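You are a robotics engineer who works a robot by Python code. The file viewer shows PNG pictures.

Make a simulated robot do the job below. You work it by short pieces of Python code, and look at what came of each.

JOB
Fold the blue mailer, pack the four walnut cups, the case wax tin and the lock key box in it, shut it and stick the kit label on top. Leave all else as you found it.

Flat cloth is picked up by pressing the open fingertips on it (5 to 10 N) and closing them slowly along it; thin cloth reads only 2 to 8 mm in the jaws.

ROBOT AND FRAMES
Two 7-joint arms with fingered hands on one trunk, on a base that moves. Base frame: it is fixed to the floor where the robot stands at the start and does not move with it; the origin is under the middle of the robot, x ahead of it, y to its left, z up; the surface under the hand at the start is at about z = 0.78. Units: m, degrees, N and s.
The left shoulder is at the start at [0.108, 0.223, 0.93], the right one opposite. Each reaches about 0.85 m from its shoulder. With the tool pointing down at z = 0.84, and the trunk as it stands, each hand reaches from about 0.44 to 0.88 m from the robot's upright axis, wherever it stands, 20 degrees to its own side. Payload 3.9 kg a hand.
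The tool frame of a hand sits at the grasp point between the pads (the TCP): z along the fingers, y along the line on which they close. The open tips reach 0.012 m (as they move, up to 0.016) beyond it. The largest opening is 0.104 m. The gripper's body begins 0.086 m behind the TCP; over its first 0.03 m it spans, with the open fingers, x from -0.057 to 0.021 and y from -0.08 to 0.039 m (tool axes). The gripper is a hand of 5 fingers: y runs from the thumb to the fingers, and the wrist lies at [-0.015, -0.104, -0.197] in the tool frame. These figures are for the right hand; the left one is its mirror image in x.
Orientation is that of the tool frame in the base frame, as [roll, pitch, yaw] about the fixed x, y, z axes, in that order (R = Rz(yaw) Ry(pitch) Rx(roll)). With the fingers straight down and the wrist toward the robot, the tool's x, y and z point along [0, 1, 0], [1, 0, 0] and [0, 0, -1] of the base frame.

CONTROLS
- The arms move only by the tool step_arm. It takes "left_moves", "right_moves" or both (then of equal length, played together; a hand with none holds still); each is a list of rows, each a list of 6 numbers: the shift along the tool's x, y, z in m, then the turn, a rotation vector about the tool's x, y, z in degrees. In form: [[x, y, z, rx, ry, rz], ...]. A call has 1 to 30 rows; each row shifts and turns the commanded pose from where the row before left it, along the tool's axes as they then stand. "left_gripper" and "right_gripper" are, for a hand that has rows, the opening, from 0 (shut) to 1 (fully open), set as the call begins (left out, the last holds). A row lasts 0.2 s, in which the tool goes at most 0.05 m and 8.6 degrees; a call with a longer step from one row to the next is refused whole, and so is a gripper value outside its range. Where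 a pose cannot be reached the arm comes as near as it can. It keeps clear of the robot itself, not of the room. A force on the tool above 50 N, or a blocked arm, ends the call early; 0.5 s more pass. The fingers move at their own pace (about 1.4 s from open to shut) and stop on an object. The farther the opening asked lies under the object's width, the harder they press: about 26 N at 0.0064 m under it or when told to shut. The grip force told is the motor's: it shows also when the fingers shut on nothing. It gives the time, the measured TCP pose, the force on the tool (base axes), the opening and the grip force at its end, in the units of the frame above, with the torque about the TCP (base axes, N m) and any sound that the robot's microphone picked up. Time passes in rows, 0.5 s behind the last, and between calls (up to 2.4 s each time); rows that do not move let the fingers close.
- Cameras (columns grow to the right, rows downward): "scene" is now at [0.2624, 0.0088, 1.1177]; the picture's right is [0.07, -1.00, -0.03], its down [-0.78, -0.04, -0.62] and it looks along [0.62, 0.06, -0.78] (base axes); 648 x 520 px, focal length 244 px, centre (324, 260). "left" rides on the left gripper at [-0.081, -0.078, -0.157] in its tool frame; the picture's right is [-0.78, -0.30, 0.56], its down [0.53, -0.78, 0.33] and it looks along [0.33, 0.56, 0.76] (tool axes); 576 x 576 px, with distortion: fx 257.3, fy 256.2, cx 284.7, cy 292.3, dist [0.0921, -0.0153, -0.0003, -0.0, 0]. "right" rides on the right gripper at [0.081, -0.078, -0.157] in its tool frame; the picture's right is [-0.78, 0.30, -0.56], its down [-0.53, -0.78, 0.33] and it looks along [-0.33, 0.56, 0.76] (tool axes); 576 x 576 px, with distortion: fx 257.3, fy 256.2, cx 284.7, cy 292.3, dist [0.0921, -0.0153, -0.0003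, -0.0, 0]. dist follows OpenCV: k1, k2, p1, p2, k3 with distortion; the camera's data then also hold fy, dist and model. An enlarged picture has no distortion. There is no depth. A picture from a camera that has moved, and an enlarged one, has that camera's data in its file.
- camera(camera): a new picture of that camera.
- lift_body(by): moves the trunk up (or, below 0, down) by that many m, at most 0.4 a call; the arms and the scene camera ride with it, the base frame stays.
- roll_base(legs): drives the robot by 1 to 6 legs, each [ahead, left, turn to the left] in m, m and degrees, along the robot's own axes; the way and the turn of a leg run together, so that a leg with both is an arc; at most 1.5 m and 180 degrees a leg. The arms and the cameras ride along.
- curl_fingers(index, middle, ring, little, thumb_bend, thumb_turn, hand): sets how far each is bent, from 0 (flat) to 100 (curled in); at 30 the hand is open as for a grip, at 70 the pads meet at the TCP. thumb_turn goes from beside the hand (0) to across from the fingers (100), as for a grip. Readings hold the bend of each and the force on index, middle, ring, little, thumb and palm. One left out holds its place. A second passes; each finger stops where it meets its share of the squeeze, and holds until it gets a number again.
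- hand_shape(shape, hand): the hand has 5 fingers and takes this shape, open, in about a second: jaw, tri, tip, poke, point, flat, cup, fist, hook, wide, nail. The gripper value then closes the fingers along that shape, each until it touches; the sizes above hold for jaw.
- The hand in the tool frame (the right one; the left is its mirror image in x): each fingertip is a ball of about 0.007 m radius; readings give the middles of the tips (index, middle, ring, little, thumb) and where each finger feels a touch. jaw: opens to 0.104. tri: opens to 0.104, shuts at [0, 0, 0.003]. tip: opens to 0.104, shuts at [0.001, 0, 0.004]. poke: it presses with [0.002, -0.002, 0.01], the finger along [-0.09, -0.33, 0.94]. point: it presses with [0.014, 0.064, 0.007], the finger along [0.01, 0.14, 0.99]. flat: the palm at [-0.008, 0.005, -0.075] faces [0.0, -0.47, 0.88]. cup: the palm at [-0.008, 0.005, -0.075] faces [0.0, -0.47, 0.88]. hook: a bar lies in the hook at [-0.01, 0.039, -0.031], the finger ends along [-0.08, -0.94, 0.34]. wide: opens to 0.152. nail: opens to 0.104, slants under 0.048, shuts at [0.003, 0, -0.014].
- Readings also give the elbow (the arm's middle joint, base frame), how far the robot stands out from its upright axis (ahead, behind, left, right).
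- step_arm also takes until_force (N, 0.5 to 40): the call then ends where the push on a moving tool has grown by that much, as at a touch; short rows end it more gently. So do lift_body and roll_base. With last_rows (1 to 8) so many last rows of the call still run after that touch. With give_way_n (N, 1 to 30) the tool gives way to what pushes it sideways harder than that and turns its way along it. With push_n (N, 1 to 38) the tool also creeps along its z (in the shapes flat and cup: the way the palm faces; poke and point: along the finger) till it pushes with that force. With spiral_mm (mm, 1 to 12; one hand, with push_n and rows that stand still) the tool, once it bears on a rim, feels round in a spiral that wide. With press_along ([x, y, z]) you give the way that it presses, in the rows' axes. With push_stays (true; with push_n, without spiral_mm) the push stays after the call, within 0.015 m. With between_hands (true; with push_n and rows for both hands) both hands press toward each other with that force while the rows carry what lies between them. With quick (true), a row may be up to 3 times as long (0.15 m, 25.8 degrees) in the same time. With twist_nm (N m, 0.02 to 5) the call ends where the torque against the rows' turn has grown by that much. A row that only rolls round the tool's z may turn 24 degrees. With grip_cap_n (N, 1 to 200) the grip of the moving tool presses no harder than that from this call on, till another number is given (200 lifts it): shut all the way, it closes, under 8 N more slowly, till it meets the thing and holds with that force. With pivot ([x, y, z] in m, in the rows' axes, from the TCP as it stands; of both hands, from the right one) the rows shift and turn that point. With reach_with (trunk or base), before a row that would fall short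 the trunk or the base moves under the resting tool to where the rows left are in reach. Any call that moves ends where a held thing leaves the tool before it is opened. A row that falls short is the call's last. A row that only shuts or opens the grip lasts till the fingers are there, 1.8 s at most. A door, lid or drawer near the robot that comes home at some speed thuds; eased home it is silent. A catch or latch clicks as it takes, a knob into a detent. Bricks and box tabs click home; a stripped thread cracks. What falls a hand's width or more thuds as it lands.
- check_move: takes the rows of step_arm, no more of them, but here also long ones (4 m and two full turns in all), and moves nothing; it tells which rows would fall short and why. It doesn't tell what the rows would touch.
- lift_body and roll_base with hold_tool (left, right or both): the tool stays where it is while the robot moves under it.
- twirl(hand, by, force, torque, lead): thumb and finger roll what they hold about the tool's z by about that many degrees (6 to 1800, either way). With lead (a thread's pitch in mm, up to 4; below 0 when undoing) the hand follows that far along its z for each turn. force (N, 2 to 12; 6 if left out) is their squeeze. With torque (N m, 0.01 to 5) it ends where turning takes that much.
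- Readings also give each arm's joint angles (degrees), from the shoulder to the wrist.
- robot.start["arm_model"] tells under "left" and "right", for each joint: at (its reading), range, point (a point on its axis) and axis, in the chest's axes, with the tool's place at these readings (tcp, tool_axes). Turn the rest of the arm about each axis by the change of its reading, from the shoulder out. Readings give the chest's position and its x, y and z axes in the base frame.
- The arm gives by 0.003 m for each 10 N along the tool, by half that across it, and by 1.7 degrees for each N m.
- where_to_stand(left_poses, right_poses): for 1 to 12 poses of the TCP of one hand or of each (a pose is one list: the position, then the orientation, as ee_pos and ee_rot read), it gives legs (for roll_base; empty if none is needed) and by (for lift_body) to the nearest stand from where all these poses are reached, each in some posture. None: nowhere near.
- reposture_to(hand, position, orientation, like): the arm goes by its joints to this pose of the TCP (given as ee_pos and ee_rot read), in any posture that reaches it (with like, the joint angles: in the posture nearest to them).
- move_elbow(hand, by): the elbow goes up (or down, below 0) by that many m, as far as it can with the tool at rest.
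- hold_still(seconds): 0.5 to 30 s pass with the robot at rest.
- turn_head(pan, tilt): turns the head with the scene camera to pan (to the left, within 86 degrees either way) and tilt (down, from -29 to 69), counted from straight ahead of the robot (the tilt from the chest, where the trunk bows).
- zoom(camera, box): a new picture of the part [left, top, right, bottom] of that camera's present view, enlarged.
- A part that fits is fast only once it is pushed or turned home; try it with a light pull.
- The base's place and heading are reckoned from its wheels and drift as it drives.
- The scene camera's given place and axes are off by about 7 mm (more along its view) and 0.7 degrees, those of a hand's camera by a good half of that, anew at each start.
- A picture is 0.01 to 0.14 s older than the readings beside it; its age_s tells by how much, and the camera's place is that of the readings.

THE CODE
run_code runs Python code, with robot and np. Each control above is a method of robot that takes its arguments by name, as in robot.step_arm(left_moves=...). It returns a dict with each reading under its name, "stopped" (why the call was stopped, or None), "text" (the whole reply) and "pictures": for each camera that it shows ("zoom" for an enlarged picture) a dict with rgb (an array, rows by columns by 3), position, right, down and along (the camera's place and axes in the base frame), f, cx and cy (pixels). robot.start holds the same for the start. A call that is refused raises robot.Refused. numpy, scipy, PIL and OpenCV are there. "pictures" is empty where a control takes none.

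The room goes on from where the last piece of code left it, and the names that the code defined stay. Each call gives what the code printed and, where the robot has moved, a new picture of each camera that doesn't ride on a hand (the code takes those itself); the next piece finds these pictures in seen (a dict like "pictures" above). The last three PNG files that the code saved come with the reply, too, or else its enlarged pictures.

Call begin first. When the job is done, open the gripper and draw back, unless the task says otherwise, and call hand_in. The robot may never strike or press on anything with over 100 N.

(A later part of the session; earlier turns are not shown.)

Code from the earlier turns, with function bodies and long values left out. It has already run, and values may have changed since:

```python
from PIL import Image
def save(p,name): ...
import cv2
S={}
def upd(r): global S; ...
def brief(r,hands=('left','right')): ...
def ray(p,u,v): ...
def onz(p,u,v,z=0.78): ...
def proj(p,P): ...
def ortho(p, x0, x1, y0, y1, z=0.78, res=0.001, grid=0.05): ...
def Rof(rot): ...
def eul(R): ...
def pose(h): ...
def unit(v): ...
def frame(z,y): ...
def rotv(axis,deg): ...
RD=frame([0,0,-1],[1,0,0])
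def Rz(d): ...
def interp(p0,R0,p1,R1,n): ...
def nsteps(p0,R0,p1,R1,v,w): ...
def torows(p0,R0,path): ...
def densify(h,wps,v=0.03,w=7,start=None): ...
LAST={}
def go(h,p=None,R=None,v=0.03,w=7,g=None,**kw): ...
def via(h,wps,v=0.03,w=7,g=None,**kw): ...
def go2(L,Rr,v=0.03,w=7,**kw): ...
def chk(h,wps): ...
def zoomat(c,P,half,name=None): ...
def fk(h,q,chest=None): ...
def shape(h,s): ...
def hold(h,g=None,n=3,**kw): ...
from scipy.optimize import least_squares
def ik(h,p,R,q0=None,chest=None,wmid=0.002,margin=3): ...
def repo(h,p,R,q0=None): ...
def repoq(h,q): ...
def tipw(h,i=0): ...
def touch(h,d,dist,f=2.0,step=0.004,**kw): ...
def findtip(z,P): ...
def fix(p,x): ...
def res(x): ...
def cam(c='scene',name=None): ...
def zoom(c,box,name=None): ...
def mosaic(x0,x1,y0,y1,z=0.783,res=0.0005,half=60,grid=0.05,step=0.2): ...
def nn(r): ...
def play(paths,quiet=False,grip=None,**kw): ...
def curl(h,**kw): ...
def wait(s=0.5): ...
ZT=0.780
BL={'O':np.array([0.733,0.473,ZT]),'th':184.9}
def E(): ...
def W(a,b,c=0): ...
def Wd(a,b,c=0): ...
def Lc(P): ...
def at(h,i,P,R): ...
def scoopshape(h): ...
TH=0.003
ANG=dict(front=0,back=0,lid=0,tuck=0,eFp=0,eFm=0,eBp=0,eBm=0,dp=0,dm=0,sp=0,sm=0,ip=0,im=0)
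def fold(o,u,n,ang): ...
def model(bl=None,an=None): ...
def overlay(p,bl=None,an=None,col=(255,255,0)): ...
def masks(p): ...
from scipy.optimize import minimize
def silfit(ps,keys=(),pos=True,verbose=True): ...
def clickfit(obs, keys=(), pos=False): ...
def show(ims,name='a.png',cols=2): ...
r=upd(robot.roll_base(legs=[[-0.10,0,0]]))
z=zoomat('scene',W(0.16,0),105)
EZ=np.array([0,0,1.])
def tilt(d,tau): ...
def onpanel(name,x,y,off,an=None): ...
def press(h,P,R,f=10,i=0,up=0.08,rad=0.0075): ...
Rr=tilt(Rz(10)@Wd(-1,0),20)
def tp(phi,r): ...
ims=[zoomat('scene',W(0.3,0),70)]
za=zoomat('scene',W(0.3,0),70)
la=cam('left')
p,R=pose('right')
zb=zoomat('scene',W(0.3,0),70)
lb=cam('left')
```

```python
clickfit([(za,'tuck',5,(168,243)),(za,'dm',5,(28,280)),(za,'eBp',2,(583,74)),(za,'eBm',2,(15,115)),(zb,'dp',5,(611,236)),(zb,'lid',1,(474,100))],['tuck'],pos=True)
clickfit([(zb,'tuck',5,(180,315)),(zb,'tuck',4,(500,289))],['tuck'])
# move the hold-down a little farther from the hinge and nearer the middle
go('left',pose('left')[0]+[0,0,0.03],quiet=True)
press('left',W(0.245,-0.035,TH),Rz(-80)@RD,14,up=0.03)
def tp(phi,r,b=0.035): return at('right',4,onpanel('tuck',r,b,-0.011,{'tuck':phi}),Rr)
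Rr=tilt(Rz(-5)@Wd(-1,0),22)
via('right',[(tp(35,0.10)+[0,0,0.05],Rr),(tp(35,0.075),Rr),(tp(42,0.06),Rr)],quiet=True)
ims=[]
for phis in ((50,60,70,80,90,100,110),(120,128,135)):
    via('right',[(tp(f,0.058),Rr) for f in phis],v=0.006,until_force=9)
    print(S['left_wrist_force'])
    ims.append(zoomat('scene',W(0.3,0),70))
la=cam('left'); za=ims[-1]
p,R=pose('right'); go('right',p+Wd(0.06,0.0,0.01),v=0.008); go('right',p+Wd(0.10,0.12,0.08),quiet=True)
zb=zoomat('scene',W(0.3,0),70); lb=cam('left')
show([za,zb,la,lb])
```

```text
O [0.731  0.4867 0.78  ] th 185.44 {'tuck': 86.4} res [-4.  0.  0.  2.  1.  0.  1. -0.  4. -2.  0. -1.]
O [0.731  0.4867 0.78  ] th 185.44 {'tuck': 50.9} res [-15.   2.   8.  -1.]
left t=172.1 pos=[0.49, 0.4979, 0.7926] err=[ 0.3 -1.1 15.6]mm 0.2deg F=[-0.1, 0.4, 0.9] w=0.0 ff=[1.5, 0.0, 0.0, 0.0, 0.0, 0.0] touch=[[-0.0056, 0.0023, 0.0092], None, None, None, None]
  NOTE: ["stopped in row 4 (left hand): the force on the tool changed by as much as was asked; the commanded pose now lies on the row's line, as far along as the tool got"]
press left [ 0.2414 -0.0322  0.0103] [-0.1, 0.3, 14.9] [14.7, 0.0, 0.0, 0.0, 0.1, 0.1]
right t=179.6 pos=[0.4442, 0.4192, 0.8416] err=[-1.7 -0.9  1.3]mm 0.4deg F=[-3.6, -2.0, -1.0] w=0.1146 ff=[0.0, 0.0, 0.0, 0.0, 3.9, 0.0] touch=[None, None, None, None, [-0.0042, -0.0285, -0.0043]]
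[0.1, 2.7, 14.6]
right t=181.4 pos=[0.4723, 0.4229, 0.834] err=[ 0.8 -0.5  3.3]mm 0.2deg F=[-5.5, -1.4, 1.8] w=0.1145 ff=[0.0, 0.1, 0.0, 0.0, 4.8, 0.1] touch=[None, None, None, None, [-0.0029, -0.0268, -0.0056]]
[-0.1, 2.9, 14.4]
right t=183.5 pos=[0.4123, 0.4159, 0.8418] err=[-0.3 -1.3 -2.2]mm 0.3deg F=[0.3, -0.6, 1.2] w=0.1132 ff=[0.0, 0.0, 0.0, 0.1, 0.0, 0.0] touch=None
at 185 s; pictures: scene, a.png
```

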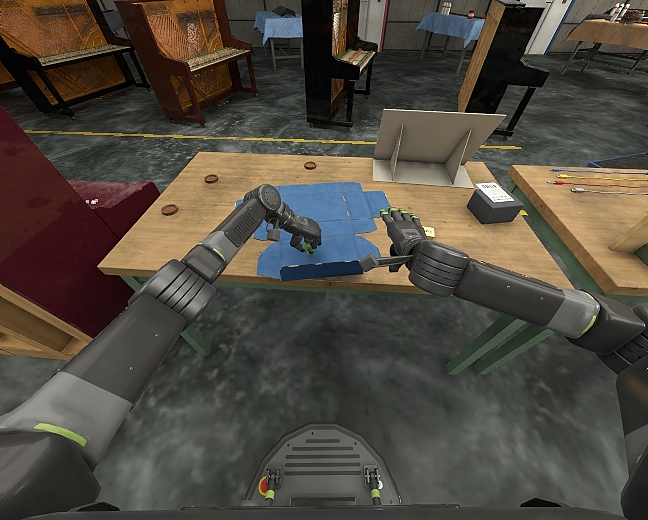

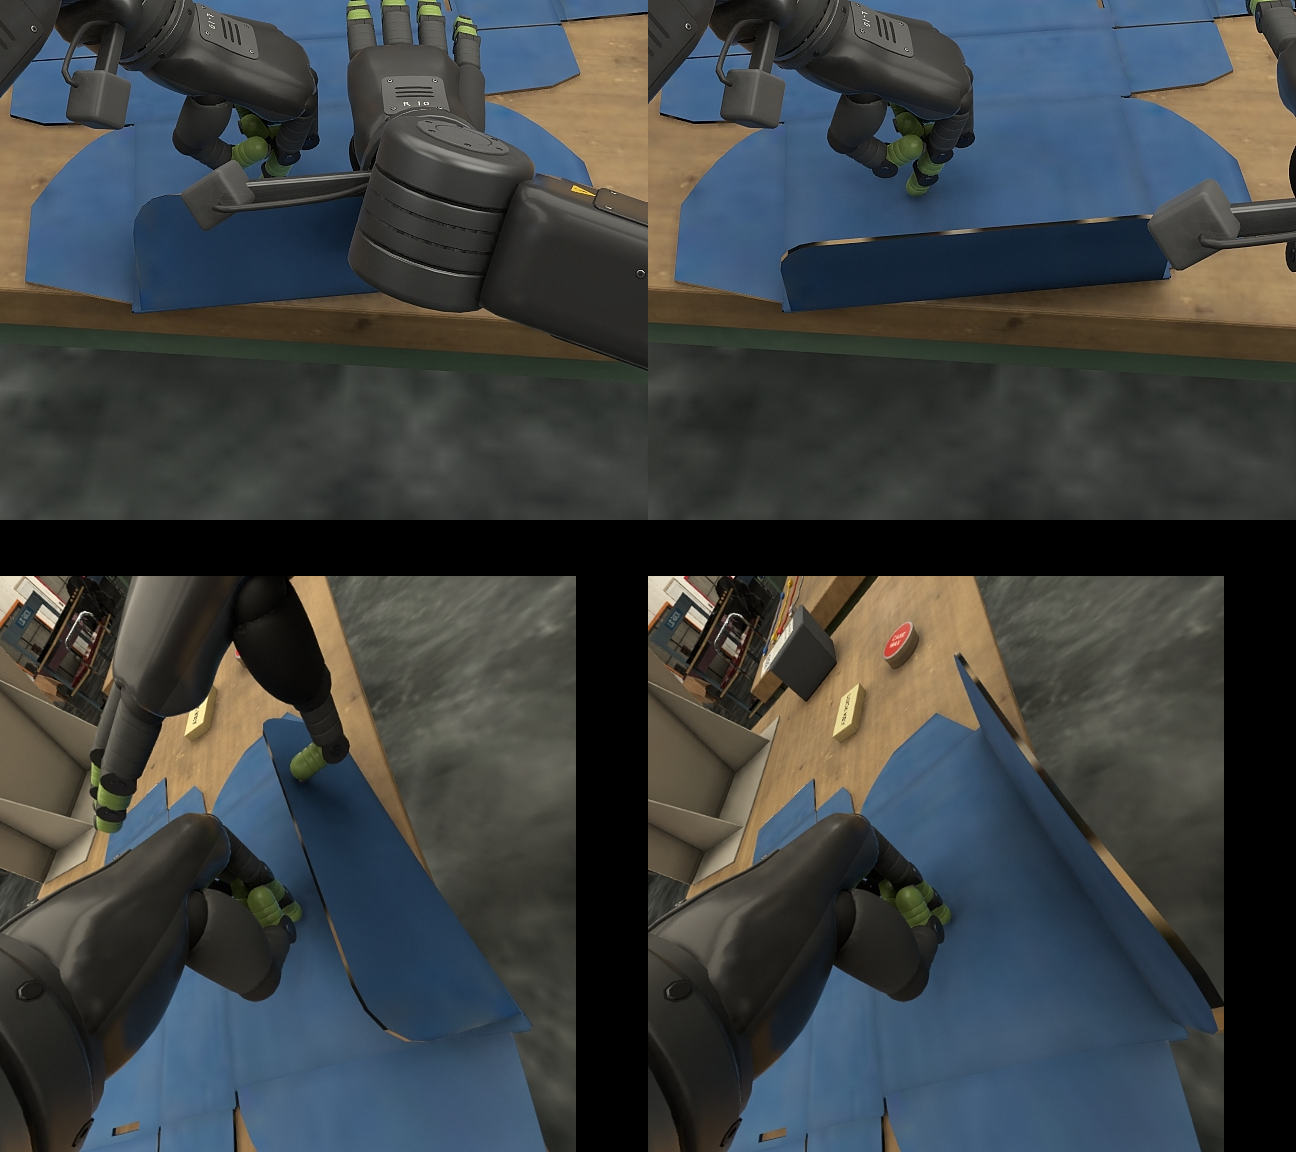

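```python
clickfit([(zb,'tuck',5,(168,242)),(zb,'dm',5,(27,281)),(zb,'eBp',2,(584,72)),(zb,'lid',1,(474,97)),(zb,'lid',3,(133,310))],['tuck'],pos=True)
ia=overlay(lb); ib=overlay(zb)
a=dict(ANG); ims=[ib,ia]
for t in (125,133):
    a['tuck']=t; ims.append(overlay(la,an=a))
show(ims)
```

```text
O [0.7329 0.4874 0.78  ] th 185.71 {'tuck': 85.6} res [-4.  0.  1. -1.  1. -2.  0. -0.  3.  2.]
at 185 s; pictures: a.png
```

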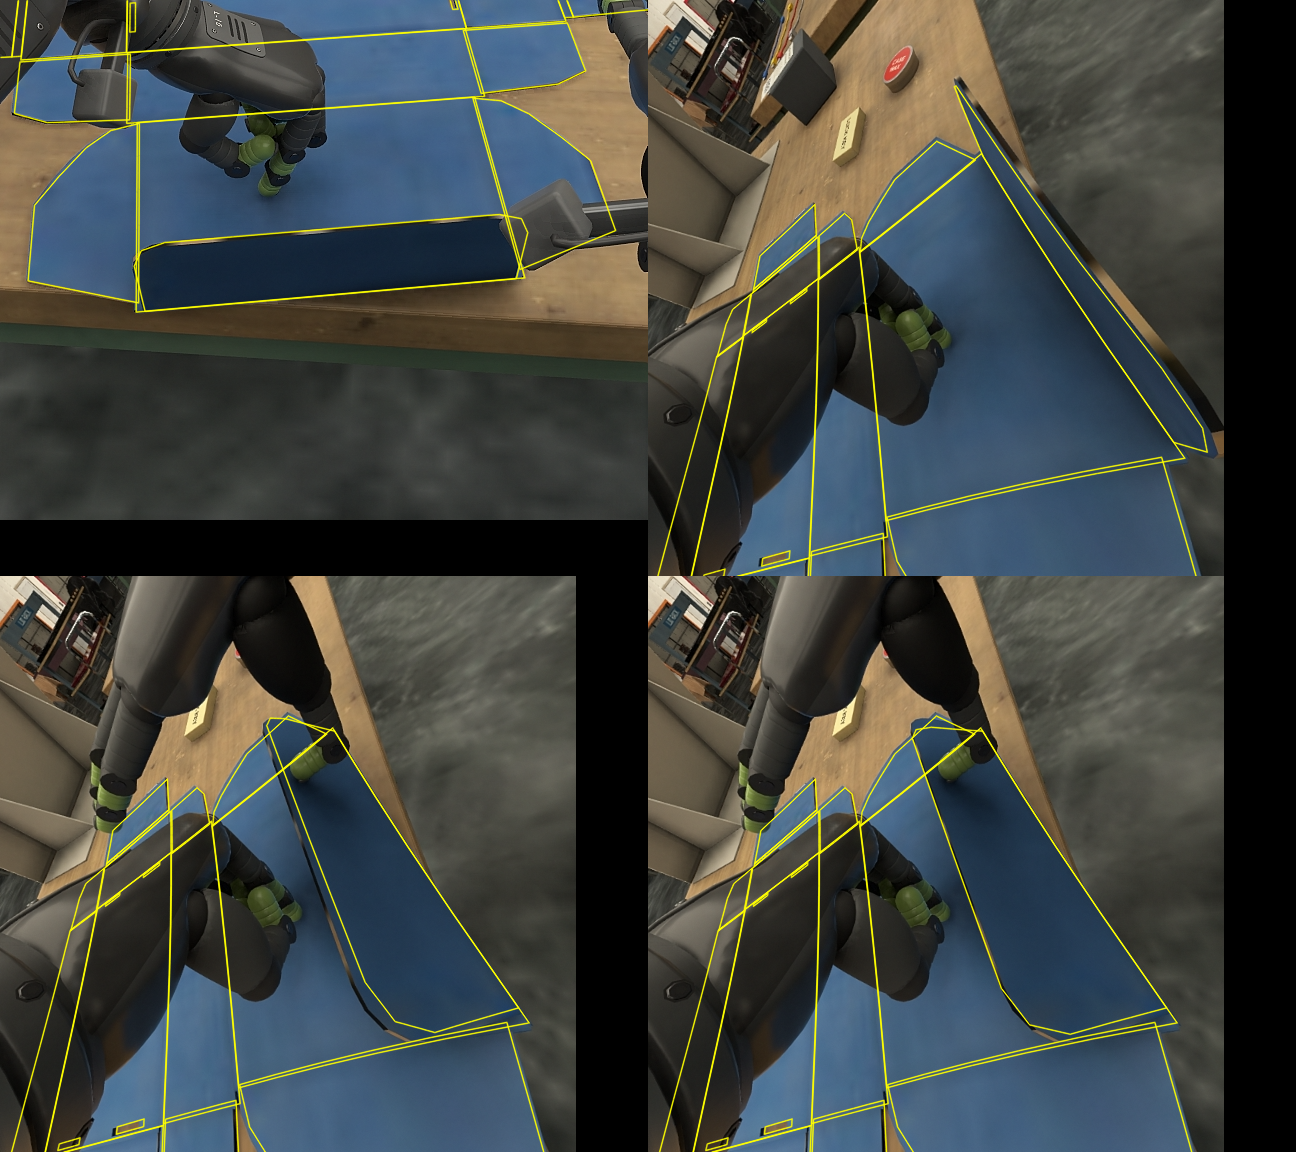

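```python
Rr=tilt(Wd(-1,0),-5)
def fp(phi,r,b=0.06): return at('right',1,onpanel('tuck',r,b,0.008,{'tuck':phi}),Rr)
via('right',[(fp(120,0.062)+[0,-0.03,0.09],Rr),(fp(120,0.062)+[0,0,0.04],Rr),(fp(120,0.062),Rr)],v=0.02)
for phis in ((110,100,90,80,70,60),(50,40),(30,20,15)):
    via('right',[(fp(f,0.058),Rr) for f in phis],v=0.006,until_force=8)
la=cam('left')
p,R=pose('right'); via('right',[(fp(f,0.058),Rr) for f in (30,50,70,90,110)]+[(fp(110,0.058)+[0,-0.02,0.08],Rr),(fp(110,0.058)+[0,-0.16,0.10],Rr)],v=0.015)
zb=zoomat('scene',W(0.3,0),70); lb=cam('left')
a=dict(ANG); a['tuck']=15; b=dict(ANG); b['tuck']=60
show([overlay(la,an=a),overlay(lb,an=b),zb])
```

```text
right t=187.8 pos=[0.3389, 0.3981, 0.822] err=[ 0.5  0.3 -1.3]mm 0.2deg F=[0.4, 0.4, -0.5] w=0.1132 ff=[0.0, 0.0, 0.0, 0.0, 0.0, 0.0] touch=None
right t=190.8 pos=[0.2809, 0.3913, 0.8286] err=[ 2.2 -0.6  0.8]mm 0.4deg F=[0.6, -0.6, 0.8] w=0.1144 ff=[0.0, 0.0, 1.1, 0.0, 0.1, 0.0] touch=[None, None, [-0.0329, 0.0906, -0.0209], None, None]
right t=192.3 pos=[0.2626, 0.3896, 0.8184] err=[ 1.1 -0.6  1.4]mm 0.1deg F=[1.4, -0.8, 1.0] w=0.1168 ff=[0.0, 0.3, 1.1, 0.0, 0.0, 0.0] touch=[None, [-0.0112, 0.1027, -0.0147], [-0.033, 0.0951, -0.0208], None, None]
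right t=194.0 pos=[0.2422, 0.3884, 0.7949] err=[-3.9 -0.4 -0.3]mm 0.1deg F=[0.9, 0.8, 1.5] w=0.1151 ff=[0.1, 0.8, 0.6, 0.0, 0.1, 0.1] touch=[None, [-0.0114, 0.1073, -0.0171], [-0.032, 0.097, -0.0188], None, None]
right t=199.5 pos=[0.3263, 0.2375, 0.9247] err=[1.3 0.2 2.8]mm 0.2deg F=[0.1, -1.0, 1.5] w=0.1128 ff=[0.0, 0.0, 0.0, 0.1, 0.1, 0.0] touch=None
at 200 s; pictures: scene, a.png
```

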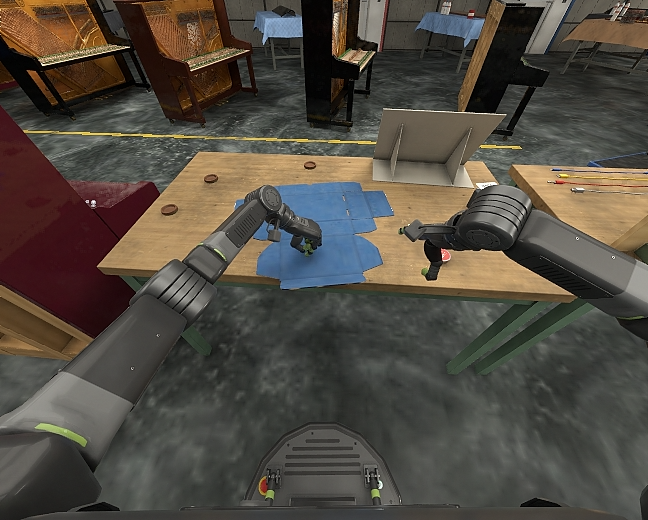

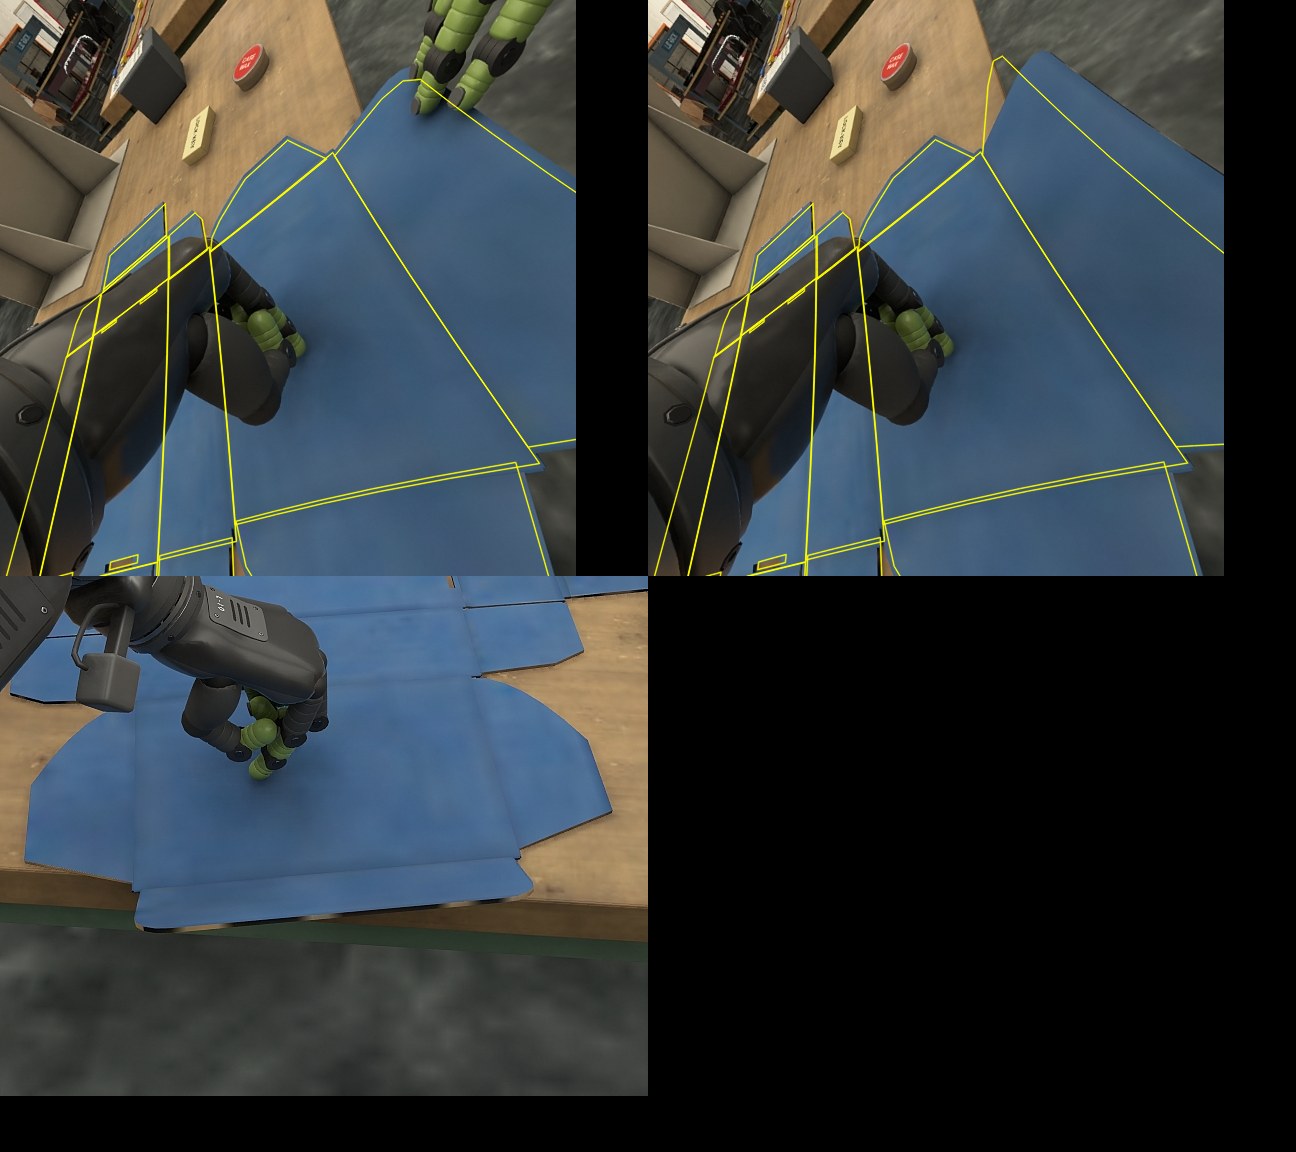

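```python
clickfit([(zb,'tuck',5,(160,352)),(zb,'tuck',4,(515,323)),(zb,'dm',5,(26,284)),(zb,'eBp',2,(583,74)),(zb,'dp',5,(611,235)),(zb,'lid',3,(133,314))],['tuck'],pos=True)
Rr=tilt(Wd(-1,0),22)
via('right',[(tp(15,0.11)+[0,-0.03,0.09],Rr),(tp(15,0.10),Rr),(tp(20,0.064),Rr)],quiet=True)
via('right',[(tp(f,0.064-0.008*f/100),Rr) for f in (30,40,50,60,70,80,90,100,106)],v=0.006,until_force=9)
p,R=pose('right'); go('right',p+Wd(0.06,0.0,0.0),v=0.01,quiet=True); go('right',p+Wd(0.08,0.12,0.08),quiet=True)
go('left',pose('left')[0]+[0,0,0.1],quiet=True)
go2(([0.32,0.76,1.0],Rz(-45)@RD),([0.32,0.16,1.0],Rz(45)@RD),quiet=True)
upd(robot.roll_base(legs=[[0.13,0,0]])); upd(robot.turn_head(pan=0,tilt=42))
z=zoomat('scene',W(0.16,0),115); ANG['tuck']=62; silfit([z]); ims=[overlay(z)]
OBJ={'c1':[0.535,0.815],'c2':[0.71,1.03],'c3':[0.925,0.94],'c4':[1.035,0.525],'key':[0.595,0.13],'tin':[0.49,0.10]}
ZS={}
for k,v in OBJ.items():
    ZS[k]=zoomat('scene',[v[0],v[1],0.79],54)
show([ZS[k]['rgb'][130:390,162:486] for k in OBJ],'b.png',3); show(ims)
```

```text
O [0.7328 0.4872 0.78  ] th 185.45 {'tuck': 35.0} res [ 7.  0. -7. -1. -2. -0.  1.  1.  2. -0. -1.  1.]
right t=206.4 pos=[0.4434, 0.4239, 0.8408] err=[-0.8  0.7  3.9]mm 0.4deg F=[-3.0, -0.6, 0.8] w=0.1138 ff=[0.0, 0.0, 0.1, 0.1, 3.5, 0.1] touch=[None, None, None, None, [-0.0032, -0.0272, -0.0061]]
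O [0.7323 0.4886 0.78  ] th 185.75 {}
at 219 s; pictures: scene, b.png, a.png
```

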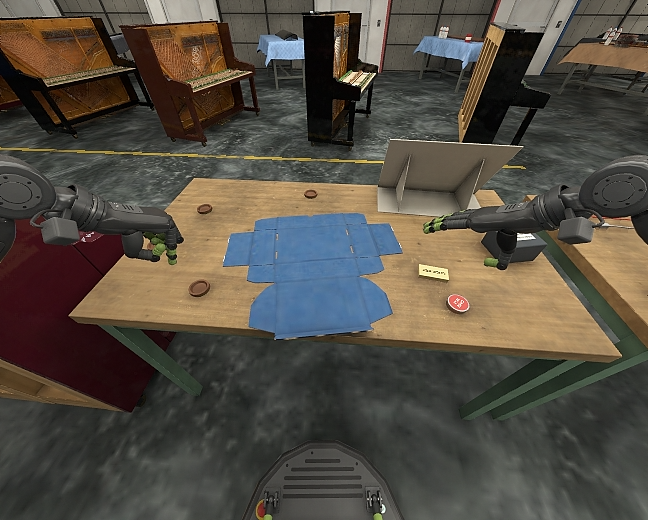

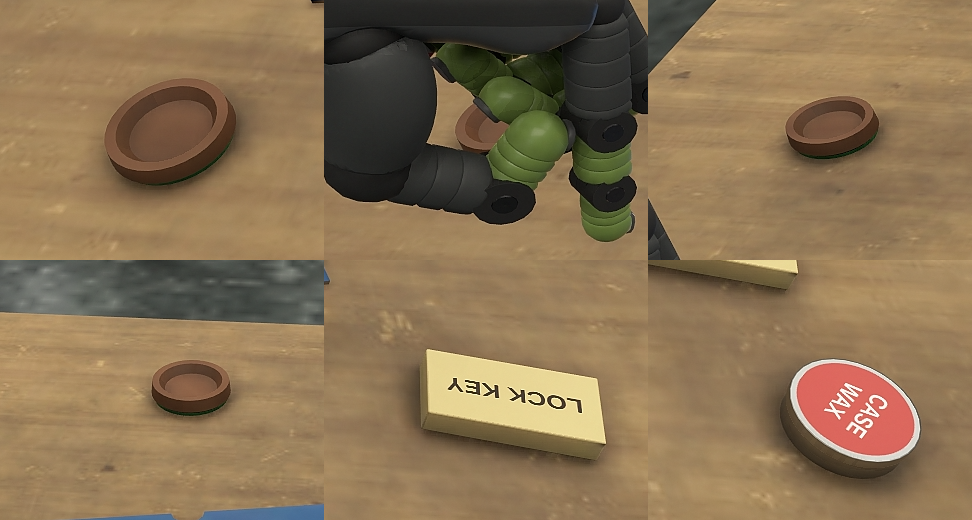

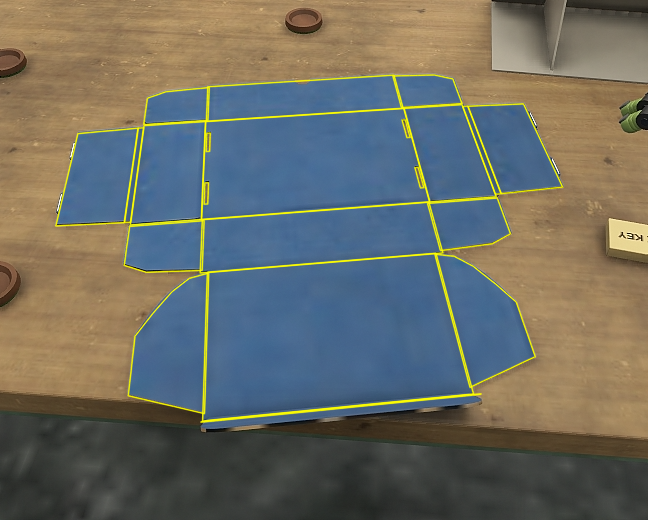

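```python
ANG['tuck']=58
def cp(k,u,v,z): return onz(ZS[k],u+162,v+130,z)
def height(p,top,bot):
    B=onz(p,*bot,ZT); o,d=ray(p,*top); s=((B-o)[:2]@d[:2])/(d[:2]@d[:2]); return (o+s*d)[2]-ZT
print('key h',height(ZS['key'],(281+162,184+130),(275+162,199+130)))
print('cup h',height(ZS['c4'],(191+162,137+130),(190+162,156+130)))
print('tin h',height(ZS['tin'],(225+162,202+130),(215+162,218+130)))
for k,uv in (('c1',(166,124)),('c3',(181,119)),('c4',(191,118)),('tin',(207,150))): OBJ[k]=cp(k,*uv,0.797); print(k,OBJ[k])
print(np.linalg.norm(cp('c4',152,118,0.797)-cp('c4',230,118,0.797)),np.linalg.norm(cp('tin',142,150,0.797)-cp('tin',272,150,0.797)))
kc=[cp('key',*uv,0.795) for uv in ((103,89),(274,118),(281,184),(103,153))]; print(np.round(kc,4)); OBJ['key']=np.mean(kc,0)
r=robot.where_to_stand(left_poses=[[1.04,0.52,0.79]+list(eul(tilt([1,-0.3,0],0)))]); print(r['text'])
print(S['stands out'],S['robot x, y, heading'])
```

```text
key h 0.011006494175628823
cup h 0.015397040641826232
tin h 0.012587191384964114
c1 [0.53292141 0.8106111  0.797     ]
c3 [0.92728559 0.92468476 0.797     ]
c4 [1.039034   0.50510606 0.797     ]
tin [0.47460997 0.08857804 0.797     ]
0.05603338204504504 0.059121236990393074
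[[0.6197 0.1547 0.795 ]
 [0.599  0.0726 0.795 ]
 [0.5557 0.0848 0.795 ]
 [0.5762 0.1668 0.795 ]]
legs: [[0.3, 0.15, 0.0], [0.0, 0.0, -60.0]]
by: 0.0
[0.558, 0.393, 0.591, 0.604] [-0.0071, 0.4608, -0.1]
at 219 s; pictures: scene
```

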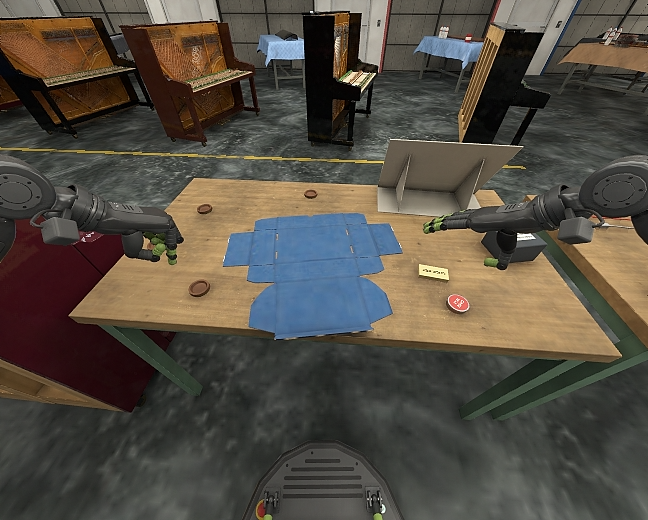

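```python
sc=cam()
print('piano foot',onz(sc,133,410,0.03),onz(sc,0,375,0.03),onz(sc,178,333,0.03),'table corners',onz(sc,70,315,ZT),onz(sc,194,178,ZT),onz(sc,620,354,ZT),onz(sc,496,190,ZT))
shape('left','tri'); hold('left',0.8,8); print(S['left_fingertips'],S['left_grip_width'])
Rl=Rz(-10)@RD
go('left',OBJ['c1']+[0,0,0.06],Rl)
print(S['left_elbow'],S['left_fingertips'])
lc=cam('left'); im=lc['rgb'].copy()
def circ(p,C,r,im=None,col=(0,255,255)):
    im=np.ascontiguousarray(p['rgb'].copy() if im is None else im); t=np.linspace(0,2*np.pi,40)
    uv=proj(p,np.array(C)+r*np.stack([np.cos(t),np.sin(t),0*t],1)); cv2.polylines(im,[np.round(uv*8).astype(np.int32)],True,col,1,cv2.LINE_AA,3); return im
show([circ(lc,OBJ['c1'],0.028),zoomat('scene',OBJ['c1']+[0,0,0.03],70)])
```

```text
piano foot [0.3967654  1.35305589 0.03      ] [0.56019854 2.12061541 0.03      ] [0.7874128  1.29895383 0.03      ] table corners [0.45434283 1.1319773  0.78      ] [1.1998328  1.06882737 0.78      ] [ 0.33880845 -0.25301562  0.78      ] [ 1.08592719 -0.32705602  0.78      ]
[[-0.0079, 0.0483, 0.0039], [0.0084, 0.0494, 0.004], [0.0245, -0.006, -0.0556], [0.0362, -0.0098, -0.0619], [-0.0002, -0.0486, 0.0032]] 0.0844
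left t=223.5 pos=[0.5371, 0.8086, 0.8554] err=[ 4.2 -2.  -1.6]mm 0.2deg F=[0.0, -0.3, 1.1] w=0.0844 ff=[0.0, 0.0, 0.0, 0.0, 0.0, 0.0] touch=None
[0.1565, 0.9475, 0.9962] [[-0.0079, 0.0483, 0.0039], [0.0084, 0.0494, 0.004], [0.0245, -0.006, -0.0556], [0.0362, -0.0098, -0.0619], [-0.0002, -0.0486, 0.0032]]
at 223 s; pictures: scene, a.png
```

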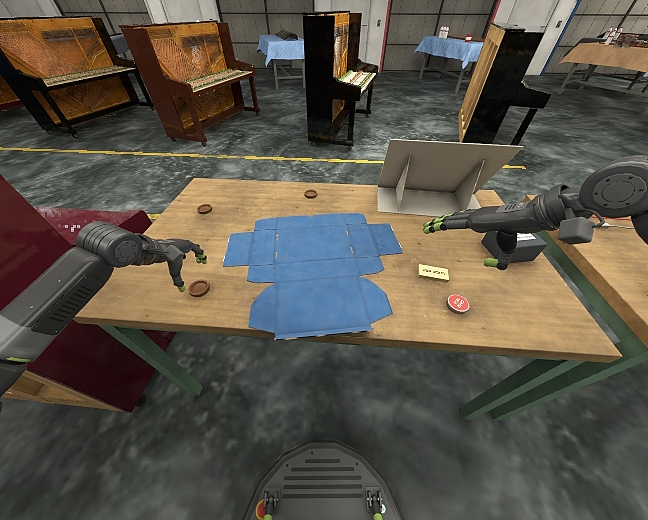

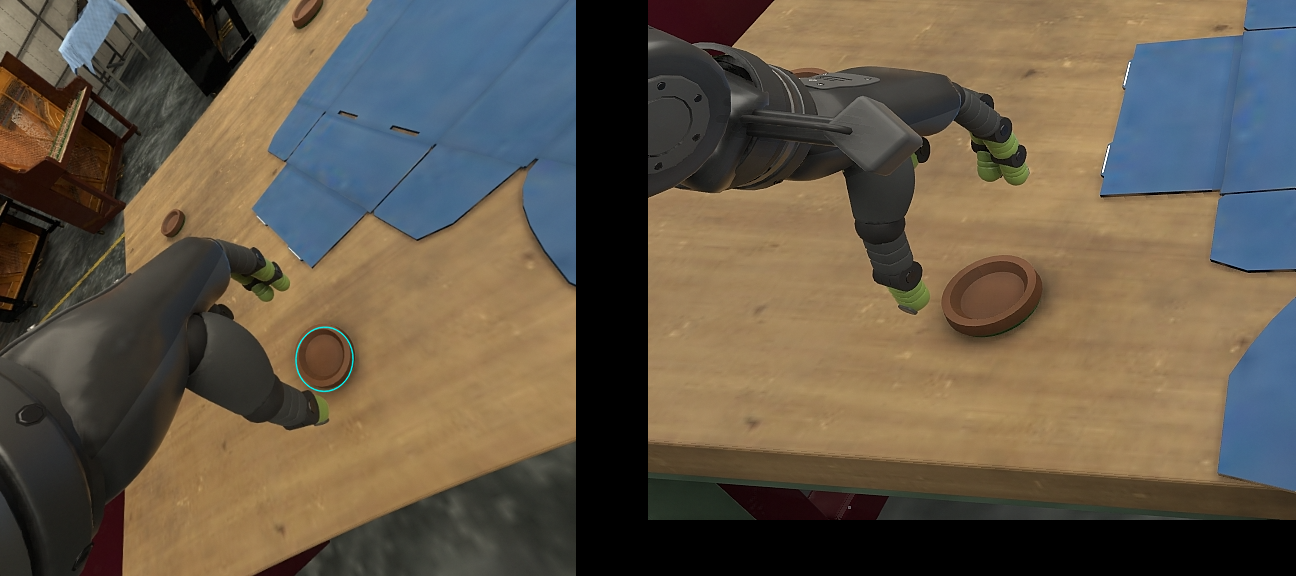

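```python
def pick(h,C,R,g0=0.76,cap=10,lift=0.06):
    go(h,[C[0],C[1],ZT+0.05],R,g=g0,quiet=True)
    go(h,[C[0],C[1],ZT+0.022],R,v=0.008,quiet=True,until_force=5)
    touch(h,[0,0,-1],0.016,2.0,0.002,quiet=True)
    p,_=pose(h); go(h,[C[0],C[1],p[2]+0.002],R,quiet=True)
    hold(h,0.0,8,grip_cap_n=cap)
    print('grip',S[h+'_ee_pos'],S[h+'_grip_width'],S[h+'_finger forces'],S[h+'_wrist_force'])
    p,_=pose(h); LAST['zg']=p[2]
    go(h,p+[0,0,lift],v=0.012)
pick('left',OBJ['c1'],Rl)
show([cam('left'),zoomat('scene',OBJ['c1']+[0,0,0.05],70)])
```

```text
left t=227.7 pos=[0.5312, 0.8138, 0.7925] err=[0.2 1.3 5.4]mm 0.1deg F=[-0.5, -0.4, 0.6] w=0.0785 ff=[0.1, 0.6, 0.0, 0.0, 0.1, 0.0] touch=[None, [0.0136, 0.0468, 0.0118], None, None, None]
  NOTE: ["stopped in row 8 (left hand): the force on the tool changed by as much as was asked; the commanded pose now lies on the row's line, as far along as the tool got"]
grip [0.5332, 0.8105, 0.7939] 0.0456 [4.1, 5.7, 0.1, 0.0, 10.2, 0.1] [0.0, 0.7, -0.5]
left t=233.3 pos=[0.532, 0.8118, 0.8516] err=[-1.2  1.3 -2.3]mm 0.4deg F=[0.3, 1.2, -1.8] w=0.0456 ff=[4.2, 5.7, 0.0, 0.1, 10.1, 0.1] touch=[[-0.0058, 0.0221, 0.0046], [0.0087, 0.0248, 0.004], None, None, [-0.0001, -0.0284, 0.0031]]
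at 233 s; pictures: scene, a.png
```

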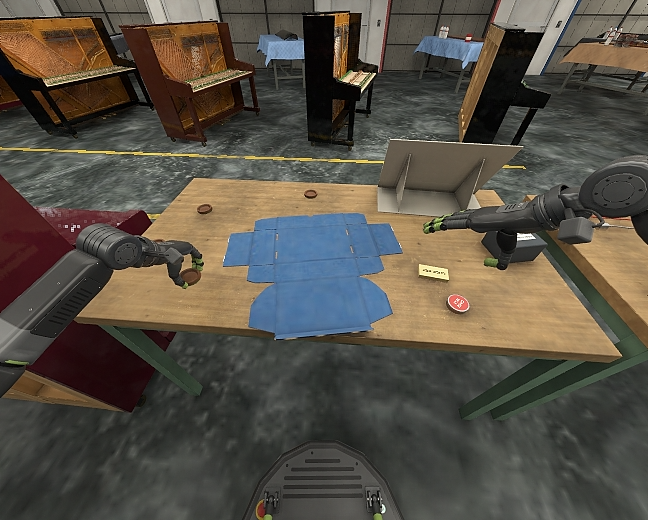

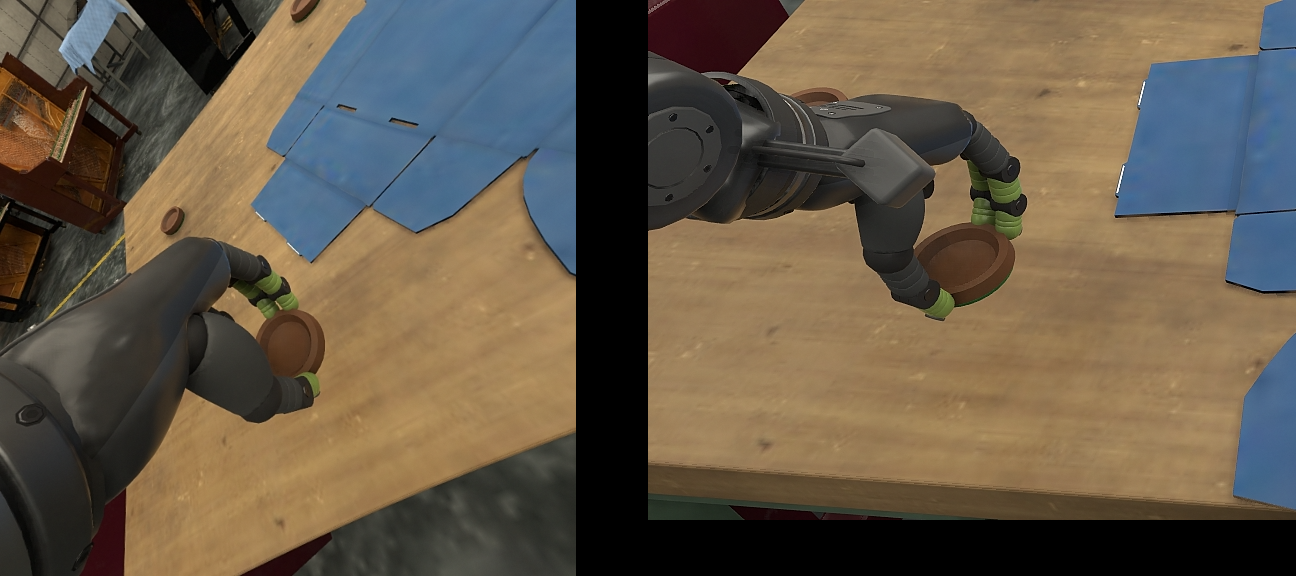

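```python
def place(h,C,R,zs=ZT,g=0.76,up=0.06):
    zg=LAST['zg']-ZT+zs
    p,_=pose(h); go(h,[C[0],C[1],max(p[2],zg+0.03)],R,quiet=True)
    go(h,[C[0],C[1],zg+0.008],R,v=0.01,quiet=True,until_force=5)
    touch(h,[0,0,-1],0.014,2.0,0.002,quiet=True)
    print('placed',S[h+'_ee_pos'],S[h+'_wrist_force'])
    hold(h,g,6)
    p,_=pose(h); go(h,p+[0,0,up],v=0.015,quiet=True)
place('left',[0.53,0.99],Rz(0)@RD); OBJ['c1']=np.array([0.53,0.99,0.7955])
hold('left',1.0,4,grip_cap_n=200)
def slide(h,O1,th1,a=0.06,b=0.0,yaw0=20,f=8,v=0.012,w=5,release=True):
    c0=W(a,b,TH); R0=Rz(yaw0)@RD; dth=th1-BL['th']
    via(h,[(c0+[0,0,0.12],R0),(c0+[0,0,0.02],R0)],quiet=True)
    touch(h,[0,0,-1],0.02,2.0,0.002,quiet=True)
    hold(h,None,5,push_n=f)
    p0,R0=pose(h); l=Lc(p0); O0=BL['O'].copy(); th0=BL['th']
    BL['O']=np.array([O1[0],O1[1],ZT]); BL['th']=th1; p1=W(*l)
    n=max(int(np.ceil(abs(dth)/w)),int(np.ceil(np.linalg.norm(p1-p0)/v)),1)
    for i in range(0,n,28):
        zc=pose(h)[0][2]
        play({h:[(np.r_[(p0+(p1-p0)*k/n)[:2],zc],Rz(dth*k/n)@R0) for k in range(i+1,min(n,i+28)+1)]},push_n=f)
    if release: go(h,pose(h)[0]+[0,0,0.11],v=0.02,quiet=True)
BL['th']=185.75
c=np.array([0.63,0.55]); 
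slide('left',c-0.06*np.array([np.cos(np.radians(185.75)),np.sin(np.radians(185.75))]),185.75,yaw0=10)
go('left',[0.42,0.80,1.0],Rz(-45)@RD,quiet=True)
z=zoomat('scene',W(0.08,0),140); print(BL); silfit([z]); show([overlay(z)])
```

```text
left t=240.0 pos=[0.5298, 0.989, 0.7943] err=[ 0.2 -1.7  3.4]mm 0.1deg F=[0.6, -0.1, 0.7] w=0.0459 ff=[4.8, 6.4, 0.1, 0.1, 10.6, 0.0] touch=[[-0.0058, 0.0212, 0.0026], [0.0083, 0.0248, 0.0036], None, None, [0.001, -0.0295, 0.0032]]
  NOTE: ["stopped in row 7 (left hand): the force on the tool changed by as much as was asked; the commanded pose now lies on the row's line, as far along as the tool got"]
placed [0.5298, 0.989, 0.7943] [0.6, -0.1, 0.7]
left t=252.8 pos=[0.6706, 0.4829, 0.794] err=[-2.1 -2.7 12.2]mm 0.3deg F=[0.5, 0.4, 1.2] w=0.1018 ff=[0.0, 1.1, 0.0, 0.1, 0.1, 0.0] touch=[None, [0.0089, 0.0619, 0.0124], None, None, None]
  NOTE: ["stopped in row 5 (left hand): the force on the tool changed by as much as was asked; the commanded pose now lies on the row's line, as far along as the tool got"]
left t=255.8 pos=[0.6297, 0.5479, 0.7938] err=[ 0.8 -1.7  2.7]mm 0.4deg F=[3.5, -3.3, 8.7] w=0.1027 ff=[0.0, 7.4, 0.0, 0.0, 1.3, 0.0] touch=[None, [0.01, 0.0601, 0.0112], None, None, [0.0, -0.0609, 0.0079]]
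{'O': array([0.68969811, 0.55601128, 0.78      ]), 'th': 185.75}
O [0.7329 0.4887 0.78  ] th 185.77 {}
at 261 s; pictures: scene, a.png
```

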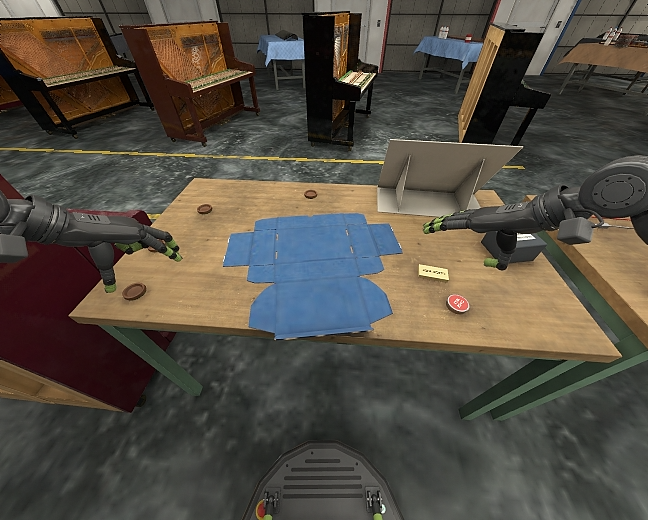

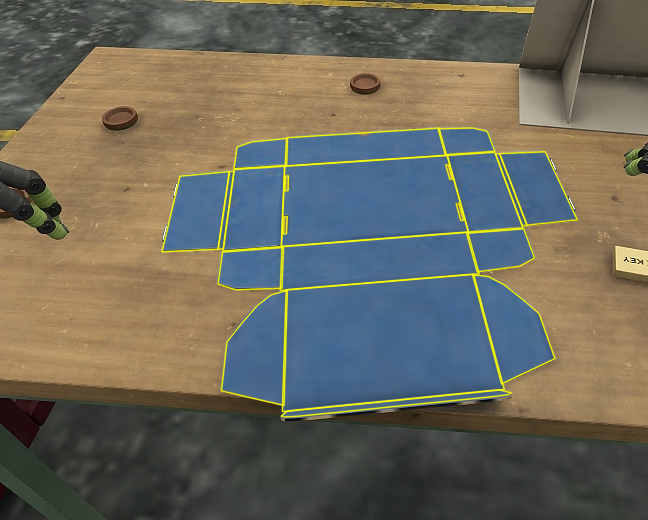

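```python
go2(([0.45,0.74,0.95],tilt([1,-0.6,0],12)),([0.45,0.22,0.95],tilt([1,0.6,0],12)),quiet=True)
for h in ('left','right'):
    shape(h,'flat'); 
wait(1.0); print(S['left_fingertips'],S['right_fingertips'])
RL=tilt([1,-0.7,0],12); RR=tilt([1,0.7,0],12)
def down2(PL,PR,RL,RR,f=5,up=0.10,i=1):
    go2((at('left',i,PL+[0,0,up],RL),RL),(at('right',i,PR+[0,0,up],RR),RR),quiet=True)
    go2((at('left',i,PL+[0,0,0.013],RL),RL),(at('right',i,PR+[0,0,0.013],RR),RR),quiet=True,v=0.02)
    pa=[float(a) for a in RL.T@-EZ]; z=[[0.]*6]*10
    r=upd(robot.step_arm(left_moves=z,right_moves=z,push_n=f,press_along=pa))
    for h in ('left','right'): print(h,np.round(Lc(tipw(h,i)),4),S[h+'_wrist_force'],S[h+'_finger forces'],r.get(h+'_touch'))
    return pa
def drag2(O1,th1,pa,f=5,v=0.012,w=4,i=1):
    st={h:(Lc(tipw(h,i)),tipw(h,i),*pose(h)) for h in ('left','right')}
    O0=BL['O'].copy(); th0=BL['th']; O1=np.array([O1[0],O1[1],ZT]); lm=(st['left'][0]+st['right'][0])/2
    m0=W(*lm); BL['O']=O1; BL['th']=th1; m1=W(*lm)
    n=min(30,max(int(np.ceil(abs(th1-th0)/w)),int(np.ceil(np.linalg.norm(m1-m0)/v)),1))
    paths={h:[(s[2]+(m0+(m1-m0)*k/n+Rz((th1-th0)*k/n)@(s[1]-m0))-s[1],s[3]) for k in range(1,n+1)] for h,s in st.items()}
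    play(paths,push_n=f,press_along=pa)
def up2(d=0.10): go2((pose('left')[0]+[0,0,d],None),(pose('right')[0]+[0,0,d],None),quiet=True)
pa=down2(W(0.06,-0.12,TH),W(0.06,0.12,TH),RL,RR)
drag2([0.69,0.556],185.77,pa)
z=zoomat('scene',W(0.08,0),140); print(BL); silfit([z]); show([overlay(z)])
```

```text
[[-0.0119, 0.0952, -0.024], [0.0104, 0.1055, -0.0193], [0.0328, 0.0981, -0.0242], [0.0552, 0.0751, -0.035], [-0.0407, 0.0565, -0.0459]] [[0.0112, 0.096, -0.0244], [-0.0091, 0.106, -0.0191], [-0.0332, 0.0982, -0.0244], [-0.0552, 0.0762, -0.0366], [0.0419, 0.0562, -0.0475]]
left [ 0.0595 -0.1212  0.007 ] [-0.5, -0.6, 3.9] [0.4, 3.5, 0.1, 0.1, 0.0, 0.0] [[-0.0119, 0.0953, -0.0188], [0.0116, 0.1058, -0.0159], None, None, None]
right [0.0606 0.1171 0.0077] [-0.8, -1.0, 4.9] [0.3, 3.5, 0.3, 0.0, 0.1, 0.0] [None, [-0.011, 0.1062, -0.0164], [-0.0329, 0.0961, -0.0172], None, None]
left t=273.8 pos=[0.5315, 0.7195, 0.7448] err=[0.2 1.3 1.4]mm 0.3deg F=[0.8, -0.5, 5.0] w=0.096 ff=[0.0, 4.9, 0.0, 0.0, 0.1, 0.0] touch=[None, [0.0107, 0.1065, -0.0155], None, None, None]
right t=273.8 pos=[0.5554, 0.3827, 0.7445] err=[ 1.4 -1.6  0.5]mm 0.6deg F=[1.2, -1.5, 4.5] w=0.096 ff=[0.1, 4.6, 0.0, 0.1, 0.0, 0.1] touch=[None, [-0.0096, 0.1048, -0.0158], None, None, None]
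{'O': array([0.69 , 0.556, 0.78 ]), 'th': 185.77}
O [0.7094 0.5233 0.78  ] th 184.68 {}
at 274 s; pictures: scene, a.png
```

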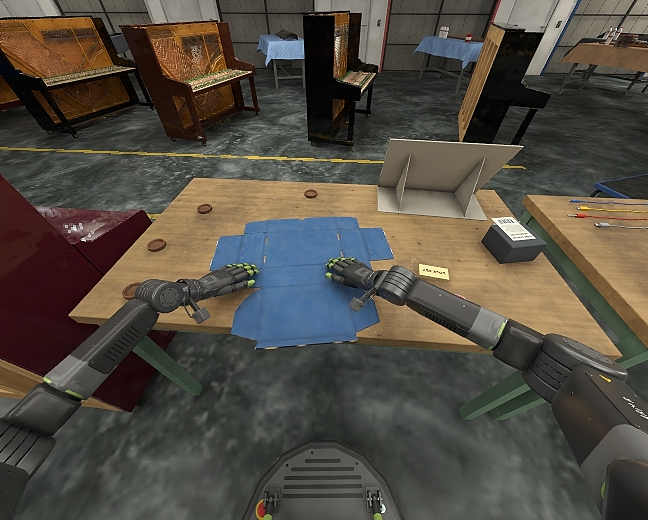

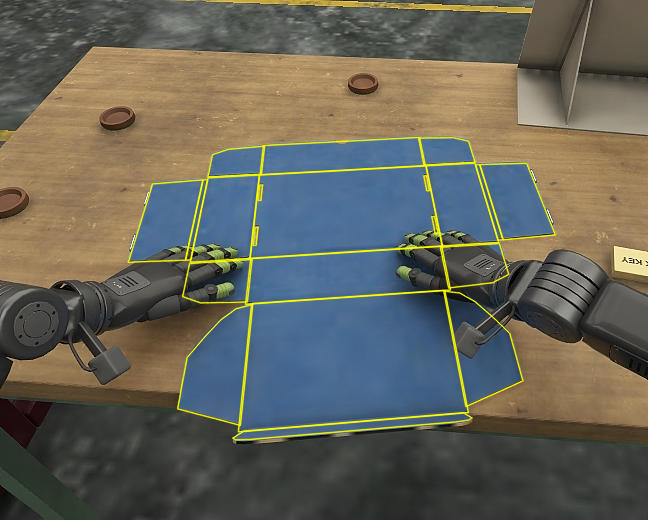

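```python
up2(0.12)
go2(([0.47,0.76,0.95],Rz(-45)@RD),([0.47,0.18,0.95],Rz(30)@RD),quiet=True)
shape('left','poke'); shape('right','tri'); hold('right',0.4,8,grip_cap_n=8)
upd(robot.roll_base(legs=[[-0.05,0,0]])); print(S['robot x, y, heading'])
z=zoomat('scene',W(0.08,0),130); silfit([z],['tuck'])
AP=0.133
press('left',W(AP,0,TH),Rz(-55)@RD,8)
Rr=tilt(Wd(-1,0),22); G=onpanel('tuck',0.052,0.02,-0.0015)
via('right',[(G-Rr[:,2]*0.08+[0,-0.05,0.02],Rr),(G-Rr[:,2]*0.06,Rr),(G,Rr)],v=0.02,until_force=5)
hold('right',0.0,8); print(S['right_grip_width'],S['right_finger forces'],S['right_wrist_force'],S['right_joint angles'])
show([overlay(z),cam('right')])
```

```text
[-0.0546, 0.46, -0.2]
O [0.7095 0.5233 0.78  ] th 184.36 {'tuck': np.float64(55.3)}
left t=288.0 pos=[0.5789, 0.5123, 0.7939] err=[-0.4  1.3 16.4]mm 0.3deg F=[0.7, 0.4, 1.5] w=0.0 ff=[1.9, 0.0, 0.1, 0.1, 0.0, 0.0] touch=[[-0.0064, 0.0033, 0.0106], None, None, None, None]
  NOTE: ["stopped in row 4 (left hand): the force on the tool changed by as much as was asked; the commanded pose now lies on the row's line, as far along as the tool got"]
press left [0.1322 0.0017 0.0103] [0.0, 0.4, 7.8] [8.4, 0.0, 0.1, 0.0, 0.1, 0.1]
right t=305.7 pos=[0.3468, 0.4792, 0.8276] err=[-1.9  3.4  2.7]mm 0.2deg F=[-0.1, 0.4, 0.0] w=0.0425 ff=[0.0, 0.0, 0.0, 0.1, 0.1, 0.0] touch=None
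0.0001 [7.0, 2.0, 0.1, 0.0, 8.0, 0.0] [0.1, -0.4, -0.8] [55.9, 18.4, -90.3, 123.2, -7.8, -100.8, 86.2]
at 309 s; pictures: scene, a.png
```

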